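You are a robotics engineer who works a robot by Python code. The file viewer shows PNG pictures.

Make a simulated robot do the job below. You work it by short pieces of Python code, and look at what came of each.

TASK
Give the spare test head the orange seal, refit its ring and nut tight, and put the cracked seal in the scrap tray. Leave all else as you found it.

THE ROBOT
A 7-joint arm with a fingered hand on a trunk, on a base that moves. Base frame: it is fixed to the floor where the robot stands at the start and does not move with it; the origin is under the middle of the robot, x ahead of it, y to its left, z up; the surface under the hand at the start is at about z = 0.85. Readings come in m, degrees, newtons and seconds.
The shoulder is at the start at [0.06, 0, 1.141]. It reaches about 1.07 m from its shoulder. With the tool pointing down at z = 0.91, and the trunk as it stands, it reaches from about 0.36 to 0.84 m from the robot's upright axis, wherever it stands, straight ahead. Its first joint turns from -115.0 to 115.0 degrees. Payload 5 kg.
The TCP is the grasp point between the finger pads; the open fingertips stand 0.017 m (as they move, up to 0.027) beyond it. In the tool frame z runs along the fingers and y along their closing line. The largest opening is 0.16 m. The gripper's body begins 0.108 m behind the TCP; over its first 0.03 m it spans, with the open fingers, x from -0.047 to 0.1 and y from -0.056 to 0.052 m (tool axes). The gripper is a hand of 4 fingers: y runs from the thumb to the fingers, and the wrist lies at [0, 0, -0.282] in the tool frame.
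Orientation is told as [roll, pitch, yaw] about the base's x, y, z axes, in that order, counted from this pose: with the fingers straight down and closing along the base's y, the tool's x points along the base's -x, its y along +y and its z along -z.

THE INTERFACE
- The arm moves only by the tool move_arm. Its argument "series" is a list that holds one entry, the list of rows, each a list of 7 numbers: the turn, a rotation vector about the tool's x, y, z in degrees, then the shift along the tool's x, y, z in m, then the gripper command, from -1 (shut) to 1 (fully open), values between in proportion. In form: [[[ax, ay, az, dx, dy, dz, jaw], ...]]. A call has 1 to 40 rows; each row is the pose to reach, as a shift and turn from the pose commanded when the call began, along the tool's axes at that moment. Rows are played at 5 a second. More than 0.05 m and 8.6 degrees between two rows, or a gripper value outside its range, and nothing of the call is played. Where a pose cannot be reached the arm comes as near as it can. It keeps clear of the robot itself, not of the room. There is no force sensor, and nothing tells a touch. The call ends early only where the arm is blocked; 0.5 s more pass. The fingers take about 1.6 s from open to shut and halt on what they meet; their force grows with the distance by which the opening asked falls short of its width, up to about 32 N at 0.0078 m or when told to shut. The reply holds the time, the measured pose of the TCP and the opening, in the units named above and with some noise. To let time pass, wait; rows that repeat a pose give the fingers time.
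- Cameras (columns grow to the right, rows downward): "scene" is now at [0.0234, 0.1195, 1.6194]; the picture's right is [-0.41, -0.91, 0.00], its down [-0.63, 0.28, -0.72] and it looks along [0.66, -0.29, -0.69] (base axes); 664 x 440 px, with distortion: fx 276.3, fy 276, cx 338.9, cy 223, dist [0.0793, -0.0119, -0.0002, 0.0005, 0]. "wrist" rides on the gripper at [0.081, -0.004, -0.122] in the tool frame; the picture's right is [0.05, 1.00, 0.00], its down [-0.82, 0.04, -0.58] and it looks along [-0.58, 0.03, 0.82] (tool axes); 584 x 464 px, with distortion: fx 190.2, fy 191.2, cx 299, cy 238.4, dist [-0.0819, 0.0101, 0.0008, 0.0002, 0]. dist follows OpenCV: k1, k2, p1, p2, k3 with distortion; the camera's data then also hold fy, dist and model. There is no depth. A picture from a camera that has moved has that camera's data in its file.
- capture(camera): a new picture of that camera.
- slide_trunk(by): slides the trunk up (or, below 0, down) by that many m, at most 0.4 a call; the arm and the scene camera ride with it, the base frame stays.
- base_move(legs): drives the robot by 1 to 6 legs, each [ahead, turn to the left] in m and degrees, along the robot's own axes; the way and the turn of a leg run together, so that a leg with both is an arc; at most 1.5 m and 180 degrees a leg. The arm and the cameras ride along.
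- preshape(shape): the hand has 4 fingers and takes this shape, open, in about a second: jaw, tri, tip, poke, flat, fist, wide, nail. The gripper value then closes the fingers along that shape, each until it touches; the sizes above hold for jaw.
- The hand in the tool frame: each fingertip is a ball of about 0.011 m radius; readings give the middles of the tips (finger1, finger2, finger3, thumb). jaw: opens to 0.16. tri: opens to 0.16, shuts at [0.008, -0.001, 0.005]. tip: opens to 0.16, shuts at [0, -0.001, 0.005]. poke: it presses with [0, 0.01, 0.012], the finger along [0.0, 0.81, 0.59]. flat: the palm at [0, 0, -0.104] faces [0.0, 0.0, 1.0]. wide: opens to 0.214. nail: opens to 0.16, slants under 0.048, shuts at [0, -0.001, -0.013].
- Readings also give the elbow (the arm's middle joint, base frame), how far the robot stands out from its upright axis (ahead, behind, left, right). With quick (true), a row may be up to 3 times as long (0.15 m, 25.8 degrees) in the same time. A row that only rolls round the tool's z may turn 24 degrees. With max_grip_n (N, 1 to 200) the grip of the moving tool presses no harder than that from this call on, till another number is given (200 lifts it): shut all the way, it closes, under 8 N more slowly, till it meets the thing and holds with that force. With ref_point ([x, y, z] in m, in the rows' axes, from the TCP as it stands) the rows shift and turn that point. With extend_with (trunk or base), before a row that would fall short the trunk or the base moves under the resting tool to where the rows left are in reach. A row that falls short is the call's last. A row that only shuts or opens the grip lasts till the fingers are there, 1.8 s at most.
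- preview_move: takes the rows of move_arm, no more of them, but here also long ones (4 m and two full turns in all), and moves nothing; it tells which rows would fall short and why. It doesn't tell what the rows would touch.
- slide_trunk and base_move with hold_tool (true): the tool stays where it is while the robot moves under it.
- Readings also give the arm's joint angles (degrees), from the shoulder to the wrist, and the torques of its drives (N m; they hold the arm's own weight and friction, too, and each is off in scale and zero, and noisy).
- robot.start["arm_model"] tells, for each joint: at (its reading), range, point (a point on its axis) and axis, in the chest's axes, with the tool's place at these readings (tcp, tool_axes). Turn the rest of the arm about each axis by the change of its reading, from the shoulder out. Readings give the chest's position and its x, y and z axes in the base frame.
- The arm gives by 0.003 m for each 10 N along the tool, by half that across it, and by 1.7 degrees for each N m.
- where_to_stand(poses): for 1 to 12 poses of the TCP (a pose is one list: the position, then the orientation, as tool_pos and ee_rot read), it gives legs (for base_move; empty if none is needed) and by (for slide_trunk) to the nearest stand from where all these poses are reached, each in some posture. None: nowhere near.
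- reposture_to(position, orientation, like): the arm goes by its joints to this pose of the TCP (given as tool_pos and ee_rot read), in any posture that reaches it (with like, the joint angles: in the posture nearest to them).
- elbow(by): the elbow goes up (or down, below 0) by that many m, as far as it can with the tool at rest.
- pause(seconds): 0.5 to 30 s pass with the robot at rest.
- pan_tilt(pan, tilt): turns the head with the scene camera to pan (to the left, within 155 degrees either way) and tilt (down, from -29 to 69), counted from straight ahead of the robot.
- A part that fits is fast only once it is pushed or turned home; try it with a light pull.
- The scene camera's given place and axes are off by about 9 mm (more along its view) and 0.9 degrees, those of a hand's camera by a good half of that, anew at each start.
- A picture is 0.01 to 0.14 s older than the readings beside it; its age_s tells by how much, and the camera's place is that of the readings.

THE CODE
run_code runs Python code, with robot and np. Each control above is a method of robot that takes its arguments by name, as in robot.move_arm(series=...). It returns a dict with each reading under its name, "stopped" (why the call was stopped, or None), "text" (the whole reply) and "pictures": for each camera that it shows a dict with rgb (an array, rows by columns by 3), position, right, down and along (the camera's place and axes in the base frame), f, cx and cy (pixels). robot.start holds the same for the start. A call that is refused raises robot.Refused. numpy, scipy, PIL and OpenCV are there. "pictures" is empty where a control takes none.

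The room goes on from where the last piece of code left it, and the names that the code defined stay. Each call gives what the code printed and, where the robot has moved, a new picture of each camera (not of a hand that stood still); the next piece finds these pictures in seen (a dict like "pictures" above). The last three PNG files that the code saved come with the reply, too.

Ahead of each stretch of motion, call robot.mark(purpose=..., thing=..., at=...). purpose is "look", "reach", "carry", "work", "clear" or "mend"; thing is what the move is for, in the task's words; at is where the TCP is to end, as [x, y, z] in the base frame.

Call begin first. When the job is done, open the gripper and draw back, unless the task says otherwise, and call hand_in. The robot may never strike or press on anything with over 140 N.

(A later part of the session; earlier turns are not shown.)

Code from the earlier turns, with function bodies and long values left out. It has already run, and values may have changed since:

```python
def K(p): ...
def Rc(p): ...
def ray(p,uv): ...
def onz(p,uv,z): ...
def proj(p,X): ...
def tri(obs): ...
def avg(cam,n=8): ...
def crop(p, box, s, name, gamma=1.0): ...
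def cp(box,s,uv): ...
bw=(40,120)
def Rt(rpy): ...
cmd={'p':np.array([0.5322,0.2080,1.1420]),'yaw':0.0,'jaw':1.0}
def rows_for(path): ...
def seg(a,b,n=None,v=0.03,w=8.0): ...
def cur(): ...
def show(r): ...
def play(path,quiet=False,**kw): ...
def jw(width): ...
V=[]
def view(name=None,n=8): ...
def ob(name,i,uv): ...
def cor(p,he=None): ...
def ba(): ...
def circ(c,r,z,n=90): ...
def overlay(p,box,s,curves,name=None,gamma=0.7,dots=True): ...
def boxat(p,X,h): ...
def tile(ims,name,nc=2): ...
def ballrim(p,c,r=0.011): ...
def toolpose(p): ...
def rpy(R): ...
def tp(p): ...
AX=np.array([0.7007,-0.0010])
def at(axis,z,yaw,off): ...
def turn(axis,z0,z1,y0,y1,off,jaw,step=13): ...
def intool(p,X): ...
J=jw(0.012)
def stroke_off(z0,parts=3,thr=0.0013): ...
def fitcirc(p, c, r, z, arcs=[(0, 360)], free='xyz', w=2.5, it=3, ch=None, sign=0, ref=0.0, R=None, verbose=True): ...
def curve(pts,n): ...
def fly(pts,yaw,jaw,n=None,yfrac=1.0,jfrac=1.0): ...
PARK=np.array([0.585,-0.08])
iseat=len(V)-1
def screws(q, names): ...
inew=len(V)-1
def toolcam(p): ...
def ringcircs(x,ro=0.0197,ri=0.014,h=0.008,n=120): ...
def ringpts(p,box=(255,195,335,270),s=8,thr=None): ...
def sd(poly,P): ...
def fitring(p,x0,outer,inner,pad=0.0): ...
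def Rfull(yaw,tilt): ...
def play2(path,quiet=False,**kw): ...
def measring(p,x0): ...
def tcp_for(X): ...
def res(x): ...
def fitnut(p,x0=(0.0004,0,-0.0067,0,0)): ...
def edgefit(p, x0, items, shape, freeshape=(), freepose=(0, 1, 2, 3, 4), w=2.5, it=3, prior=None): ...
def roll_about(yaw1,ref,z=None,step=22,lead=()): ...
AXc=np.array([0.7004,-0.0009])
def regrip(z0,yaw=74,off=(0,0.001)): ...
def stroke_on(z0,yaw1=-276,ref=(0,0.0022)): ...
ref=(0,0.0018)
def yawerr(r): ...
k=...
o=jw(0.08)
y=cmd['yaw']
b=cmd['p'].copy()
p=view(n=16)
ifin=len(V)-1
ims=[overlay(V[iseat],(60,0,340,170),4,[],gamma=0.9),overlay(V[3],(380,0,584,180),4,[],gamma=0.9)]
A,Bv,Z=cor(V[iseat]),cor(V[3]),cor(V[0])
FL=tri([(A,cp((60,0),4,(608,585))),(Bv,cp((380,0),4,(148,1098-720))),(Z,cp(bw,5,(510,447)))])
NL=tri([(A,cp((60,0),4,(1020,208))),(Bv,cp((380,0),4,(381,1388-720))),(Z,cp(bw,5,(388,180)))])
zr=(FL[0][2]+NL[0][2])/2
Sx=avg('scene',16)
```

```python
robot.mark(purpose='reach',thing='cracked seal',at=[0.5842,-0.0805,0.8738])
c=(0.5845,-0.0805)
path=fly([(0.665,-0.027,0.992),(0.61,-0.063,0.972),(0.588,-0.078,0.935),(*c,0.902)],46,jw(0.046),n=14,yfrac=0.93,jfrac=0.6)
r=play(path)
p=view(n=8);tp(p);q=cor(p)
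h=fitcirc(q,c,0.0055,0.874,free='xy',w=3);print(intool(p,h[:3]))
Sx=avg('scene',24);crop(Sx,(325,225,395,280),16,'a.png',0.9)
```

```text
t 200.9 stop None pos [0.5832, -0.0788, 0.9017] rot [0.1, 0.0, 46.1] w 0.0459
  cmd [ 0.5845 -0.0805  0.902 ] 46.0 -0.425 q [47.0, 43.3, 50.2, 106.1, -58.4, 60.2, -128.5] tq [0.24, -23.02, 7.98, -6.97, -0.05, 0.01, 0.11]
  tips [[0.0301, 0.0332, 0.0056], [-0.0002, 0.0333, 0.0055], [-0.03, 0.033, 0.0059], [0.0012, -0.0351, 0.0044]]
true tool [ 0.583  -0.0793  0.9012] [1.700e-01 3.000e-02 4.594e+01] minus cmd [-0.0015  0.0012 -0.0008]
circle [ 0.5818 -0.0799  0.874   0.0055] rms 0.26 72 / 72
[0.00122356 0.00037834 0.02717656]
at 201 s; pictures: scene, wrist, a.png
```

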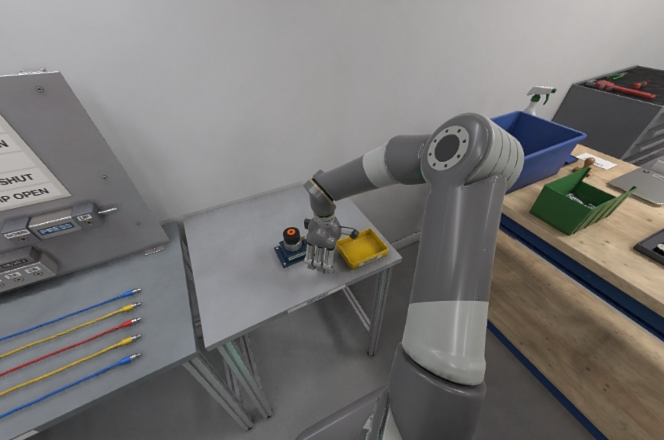

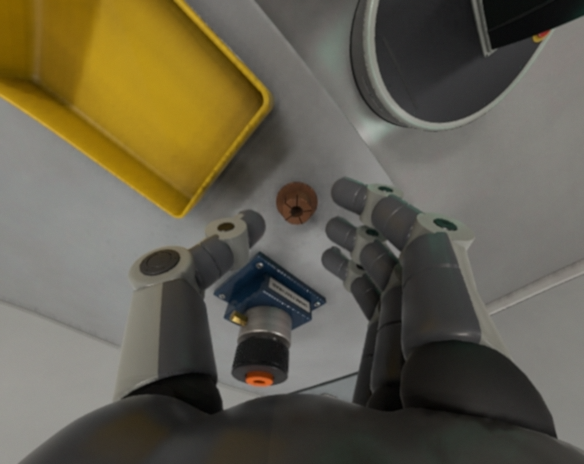

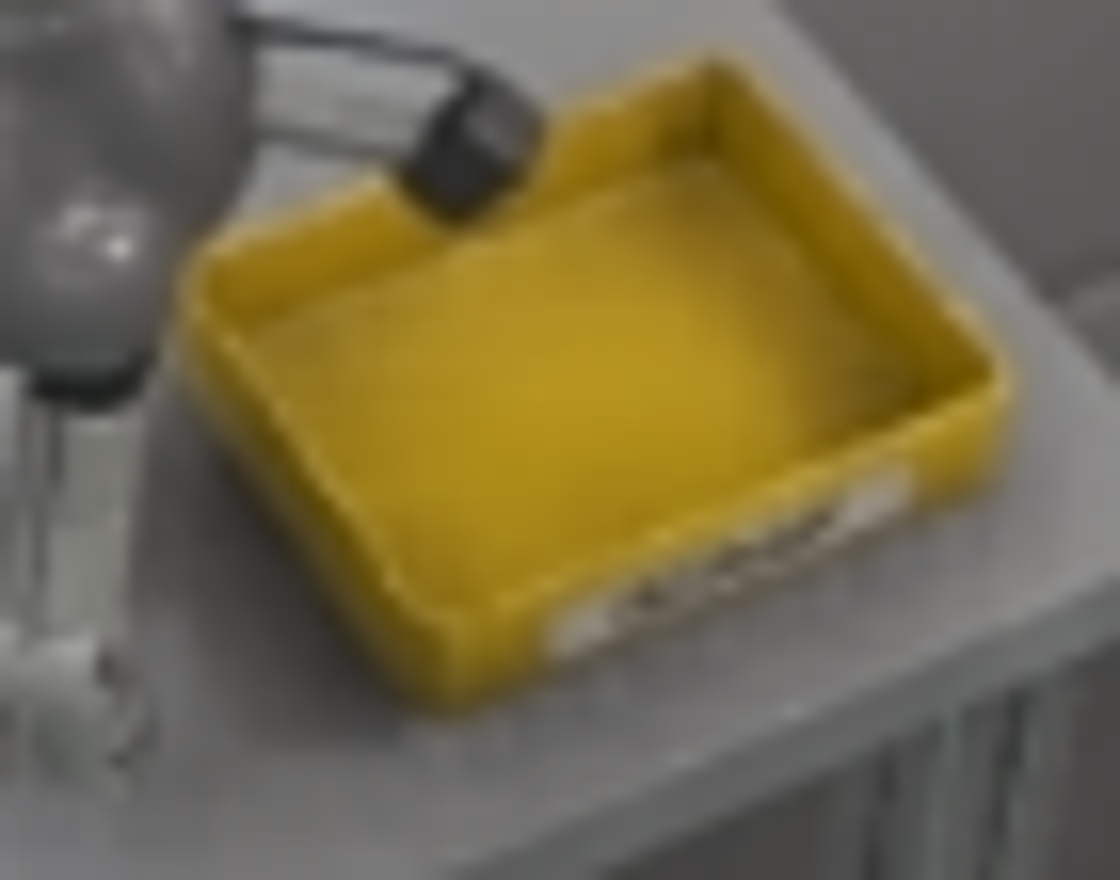

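```python
c=(0.5838,-0.0808);y=46;G=jw(0.014)
r=play([((*c,0.889),y,jw(0.044)),((*c,0.879),y,jw(0.042)),((*c,0.8742),y,jw(0.04)),((*c,0.8742),y,jw(0.032))],max_grip_n=16,quiet=True)
r=play([((*c,0.8742),y,G)])
if r['gripper_width']>0.015:
    robot.mark(purpose='carry',thing='cracked seal (to the scrap tray)',at=[0.604,-0.2205,0.878])
    TR=(0.604,-0.2205)
    path=fly([(0.584,-0.082,0.90),(0.588,-0.115,0.93),(0.599,-0.19,0.933),(*TR,0.917)],4,G,n=9,yfrac=0.9)
    r=play(path)
p=view(n=8);tp(p);q=cor(p)
rim=np.array([[0.6572,-0.1445],[0.541,-0.1524],[0.5512,-0.2943],[0.6659,-0.2903]])
overlay(q,(150,80,450,330),4,[np.c_[rim,np.full(4,0.8875)],circ(TR,0.02,0.856)],'a.png',gamma=0.8)
```

```text
t 203.9 stop None pos [0.583, -0.0807, 0.8756] rot [0.0, 0.0, 45.9] w 0.0203
  cmd [ 0.5838 -0.0808  0.8742] 46 -0.825 q [45.6, 45.5, 48.0, 106.5, -59.9, 57.2, -125.8] tq [-0.86, -22.2, 8.14, -5.52, 0.31, 0.2, 0.09]
  tips [[0.0302, 0.0118, 0.0041], [-0.0006, 0.0238, 0.0071], [-0.0295, 0.0139, 0.0045], [0.0002, -0.0184, 0.001]]
t 206.2 stop None pos [0.6023, -0.22, 0.9165] rot [-0.1, -0.1, 4.2] w 0.0173
  cmd [ 0.604  -0.2205  0.917 ] 4 -0.825 q [51.6, 44.2, 41.7, 94.6, -52.1, 64.2, -109.0] tq [-0.44, -26.2, 7.44, -8.57, 0.05, -0.01, 0.11]
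  tips [[0.0295, 0.0099, 0.0034], [-0.0006, 0.0238, 0.0071], [-0.0313, 0.01, 0.0037], [0.0, -0.0192, 0.003]]
true tool [ 0.6033 -0.2197  0.9168] [ 0.05 -0.04  4.15] minus cmd [-0.0007  0.0008 -0.0002]
at 206 s; pictures: scene, wrist, a.png
```

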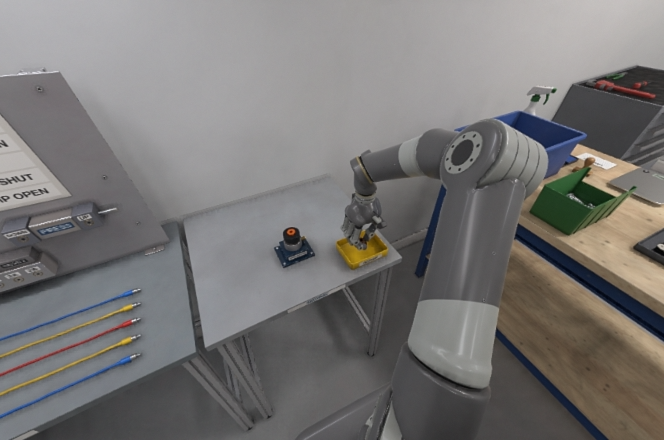

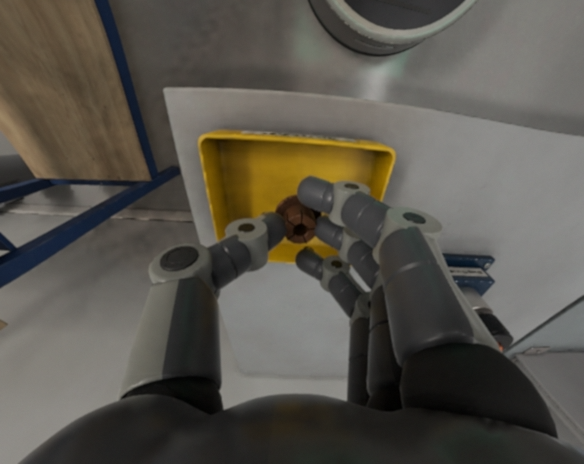

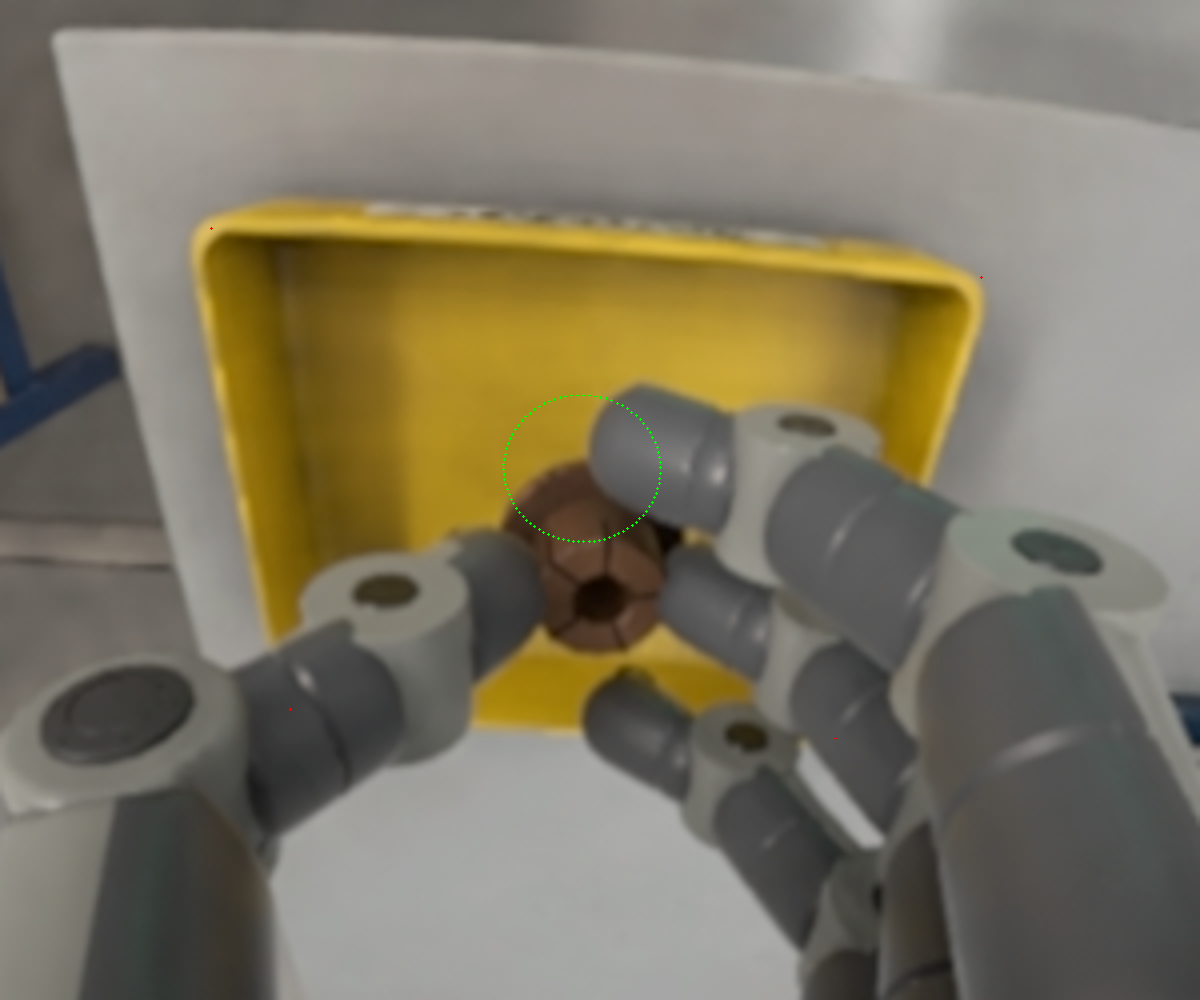

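```python
TR=(0.604,-0.2215);y=4
r=play([((*TR,z),y,G) for z in (0.902,0.888,0.880,0.8768)])
robot.mark(purpose='clear',thing='cracked seal in the scrap tray',at=[0.57,-0.19,1.04])
o=jw(0.037)
path=[((*TR,0.877),y,o),((*TR,0.886),y,o),((*TR,0.905),y,o),((*TR,0.93),y,o),((0.599,-0.217,0.962),y,jw(0.06)),((0.589,-0.208,0.994),y,jw(0.10)),((0.578,-0.198,1.022),y,jw(0.135)),((0.57,-0.19,1.04),y,1.0)]
r=play(path,max_grip_n=200)
p=view(n=12);tp(p)
crop(p,(180,80,480,300),4,'a.png',0.8)
Sx=avg('scene',20);crop(Sx,(260,205,410,295),9,'b.png',0.8)
```

```text
t 207.4 stop None pos [0.6029, -0.2191, 0.8779] rot [-0.2, -0.1, 4.3] w 0.0157
  cmd [ 0.604  -0.2215  0.8768] 4 -0.825 q [50.2, 47.5, 39.6, 94.9, -53.3, 60.0, -106.1] tq [-0.03, -25.21, 6.14, -7.29, 0.03, 0.02, 0.13]
  tips [[0.03, 0.0135, 0.0055], [-0.0001, 0.0219, 0.0064], [-0.0297, 0.0145, 0.0043], [0.0, -0.0205, 0.0045]]
t 210.3 stop None pos [0.5682, -0.1881, 1.0397] rot [0.0, 0.0, 3.9] w 0.1114
  cmd [ 0.57 -0.19  1.04] 4 1.0 q [57.0, 29.6, 48.4, 98.1, -45.5, 74.8, -115.8] tq [-0.55, -20.89, 5.14, -10.12, 0.07, 0.21, 0.1]
  tips [[0.0304, 0.07, 0.0071], [0.0, 0.0695, 0.0069], [-0.0305, 0.0698, 0.0074], [-0.0011, -0.0677, 0.0047]]
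true tool [ 0.5695 -0.188   1.0394] [0.   0.09 3.77] minus cmd [-0.0005  0.002  -0.0006]
at 211 s; pictures: scene, wrist, a.png, b.png
```

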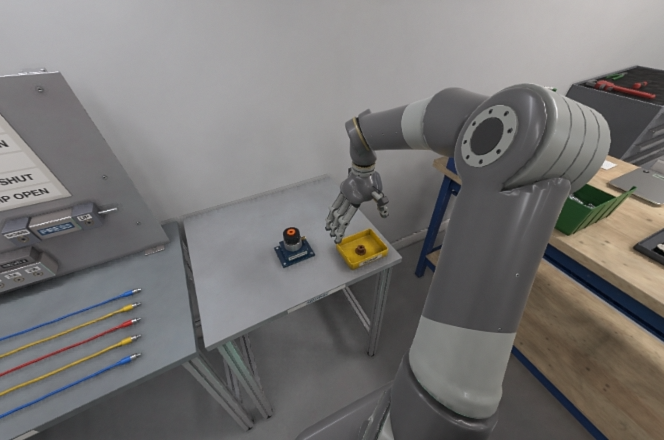

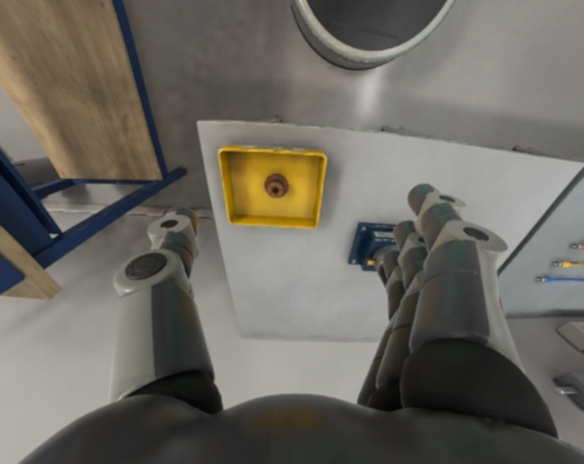

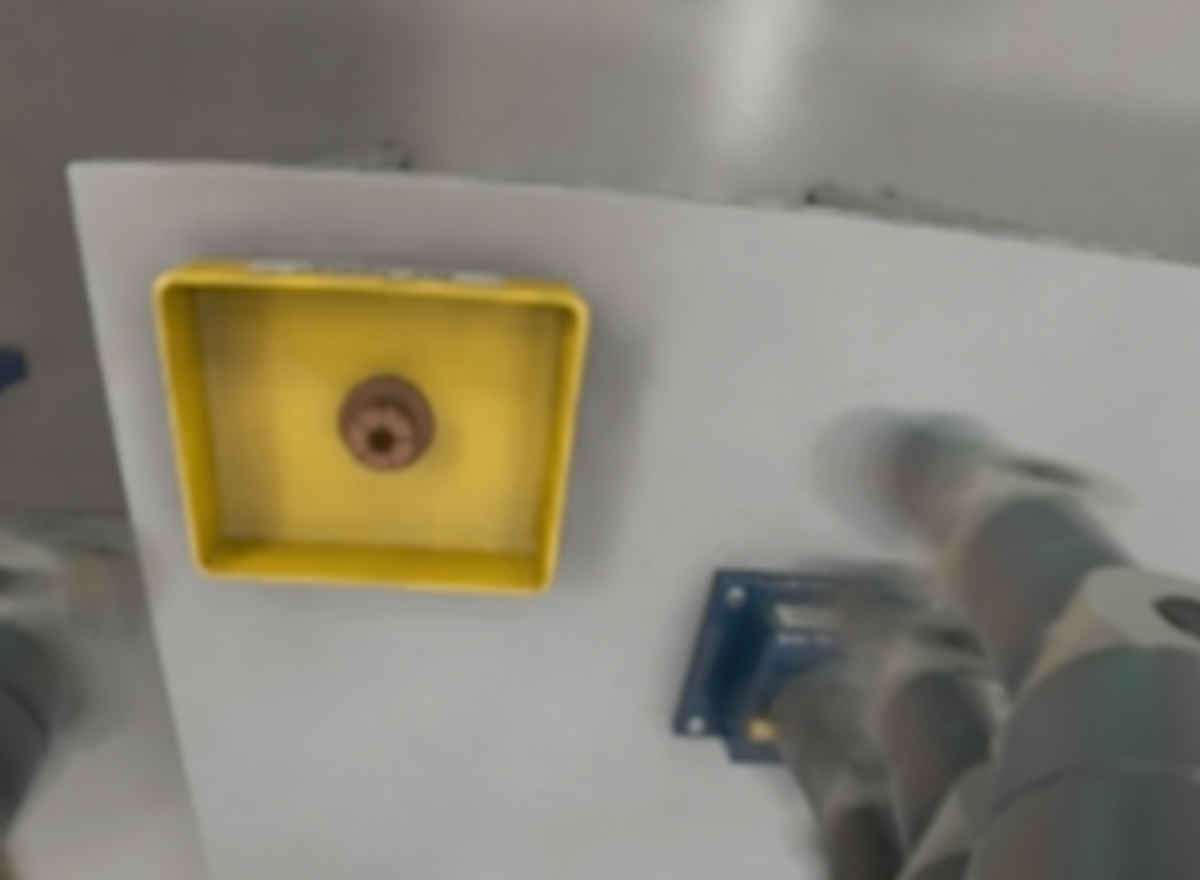

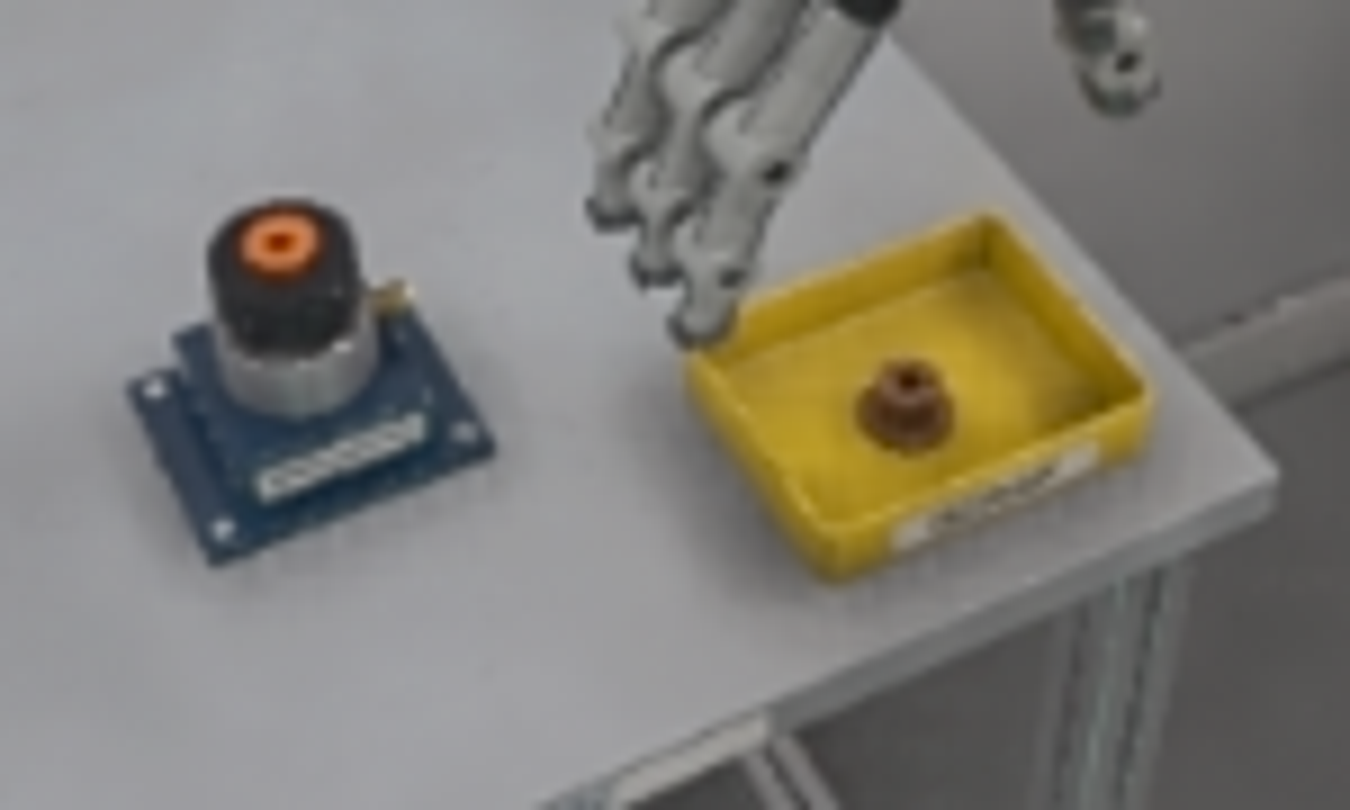

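Request:
hand_in()

```text
Handed in.
```

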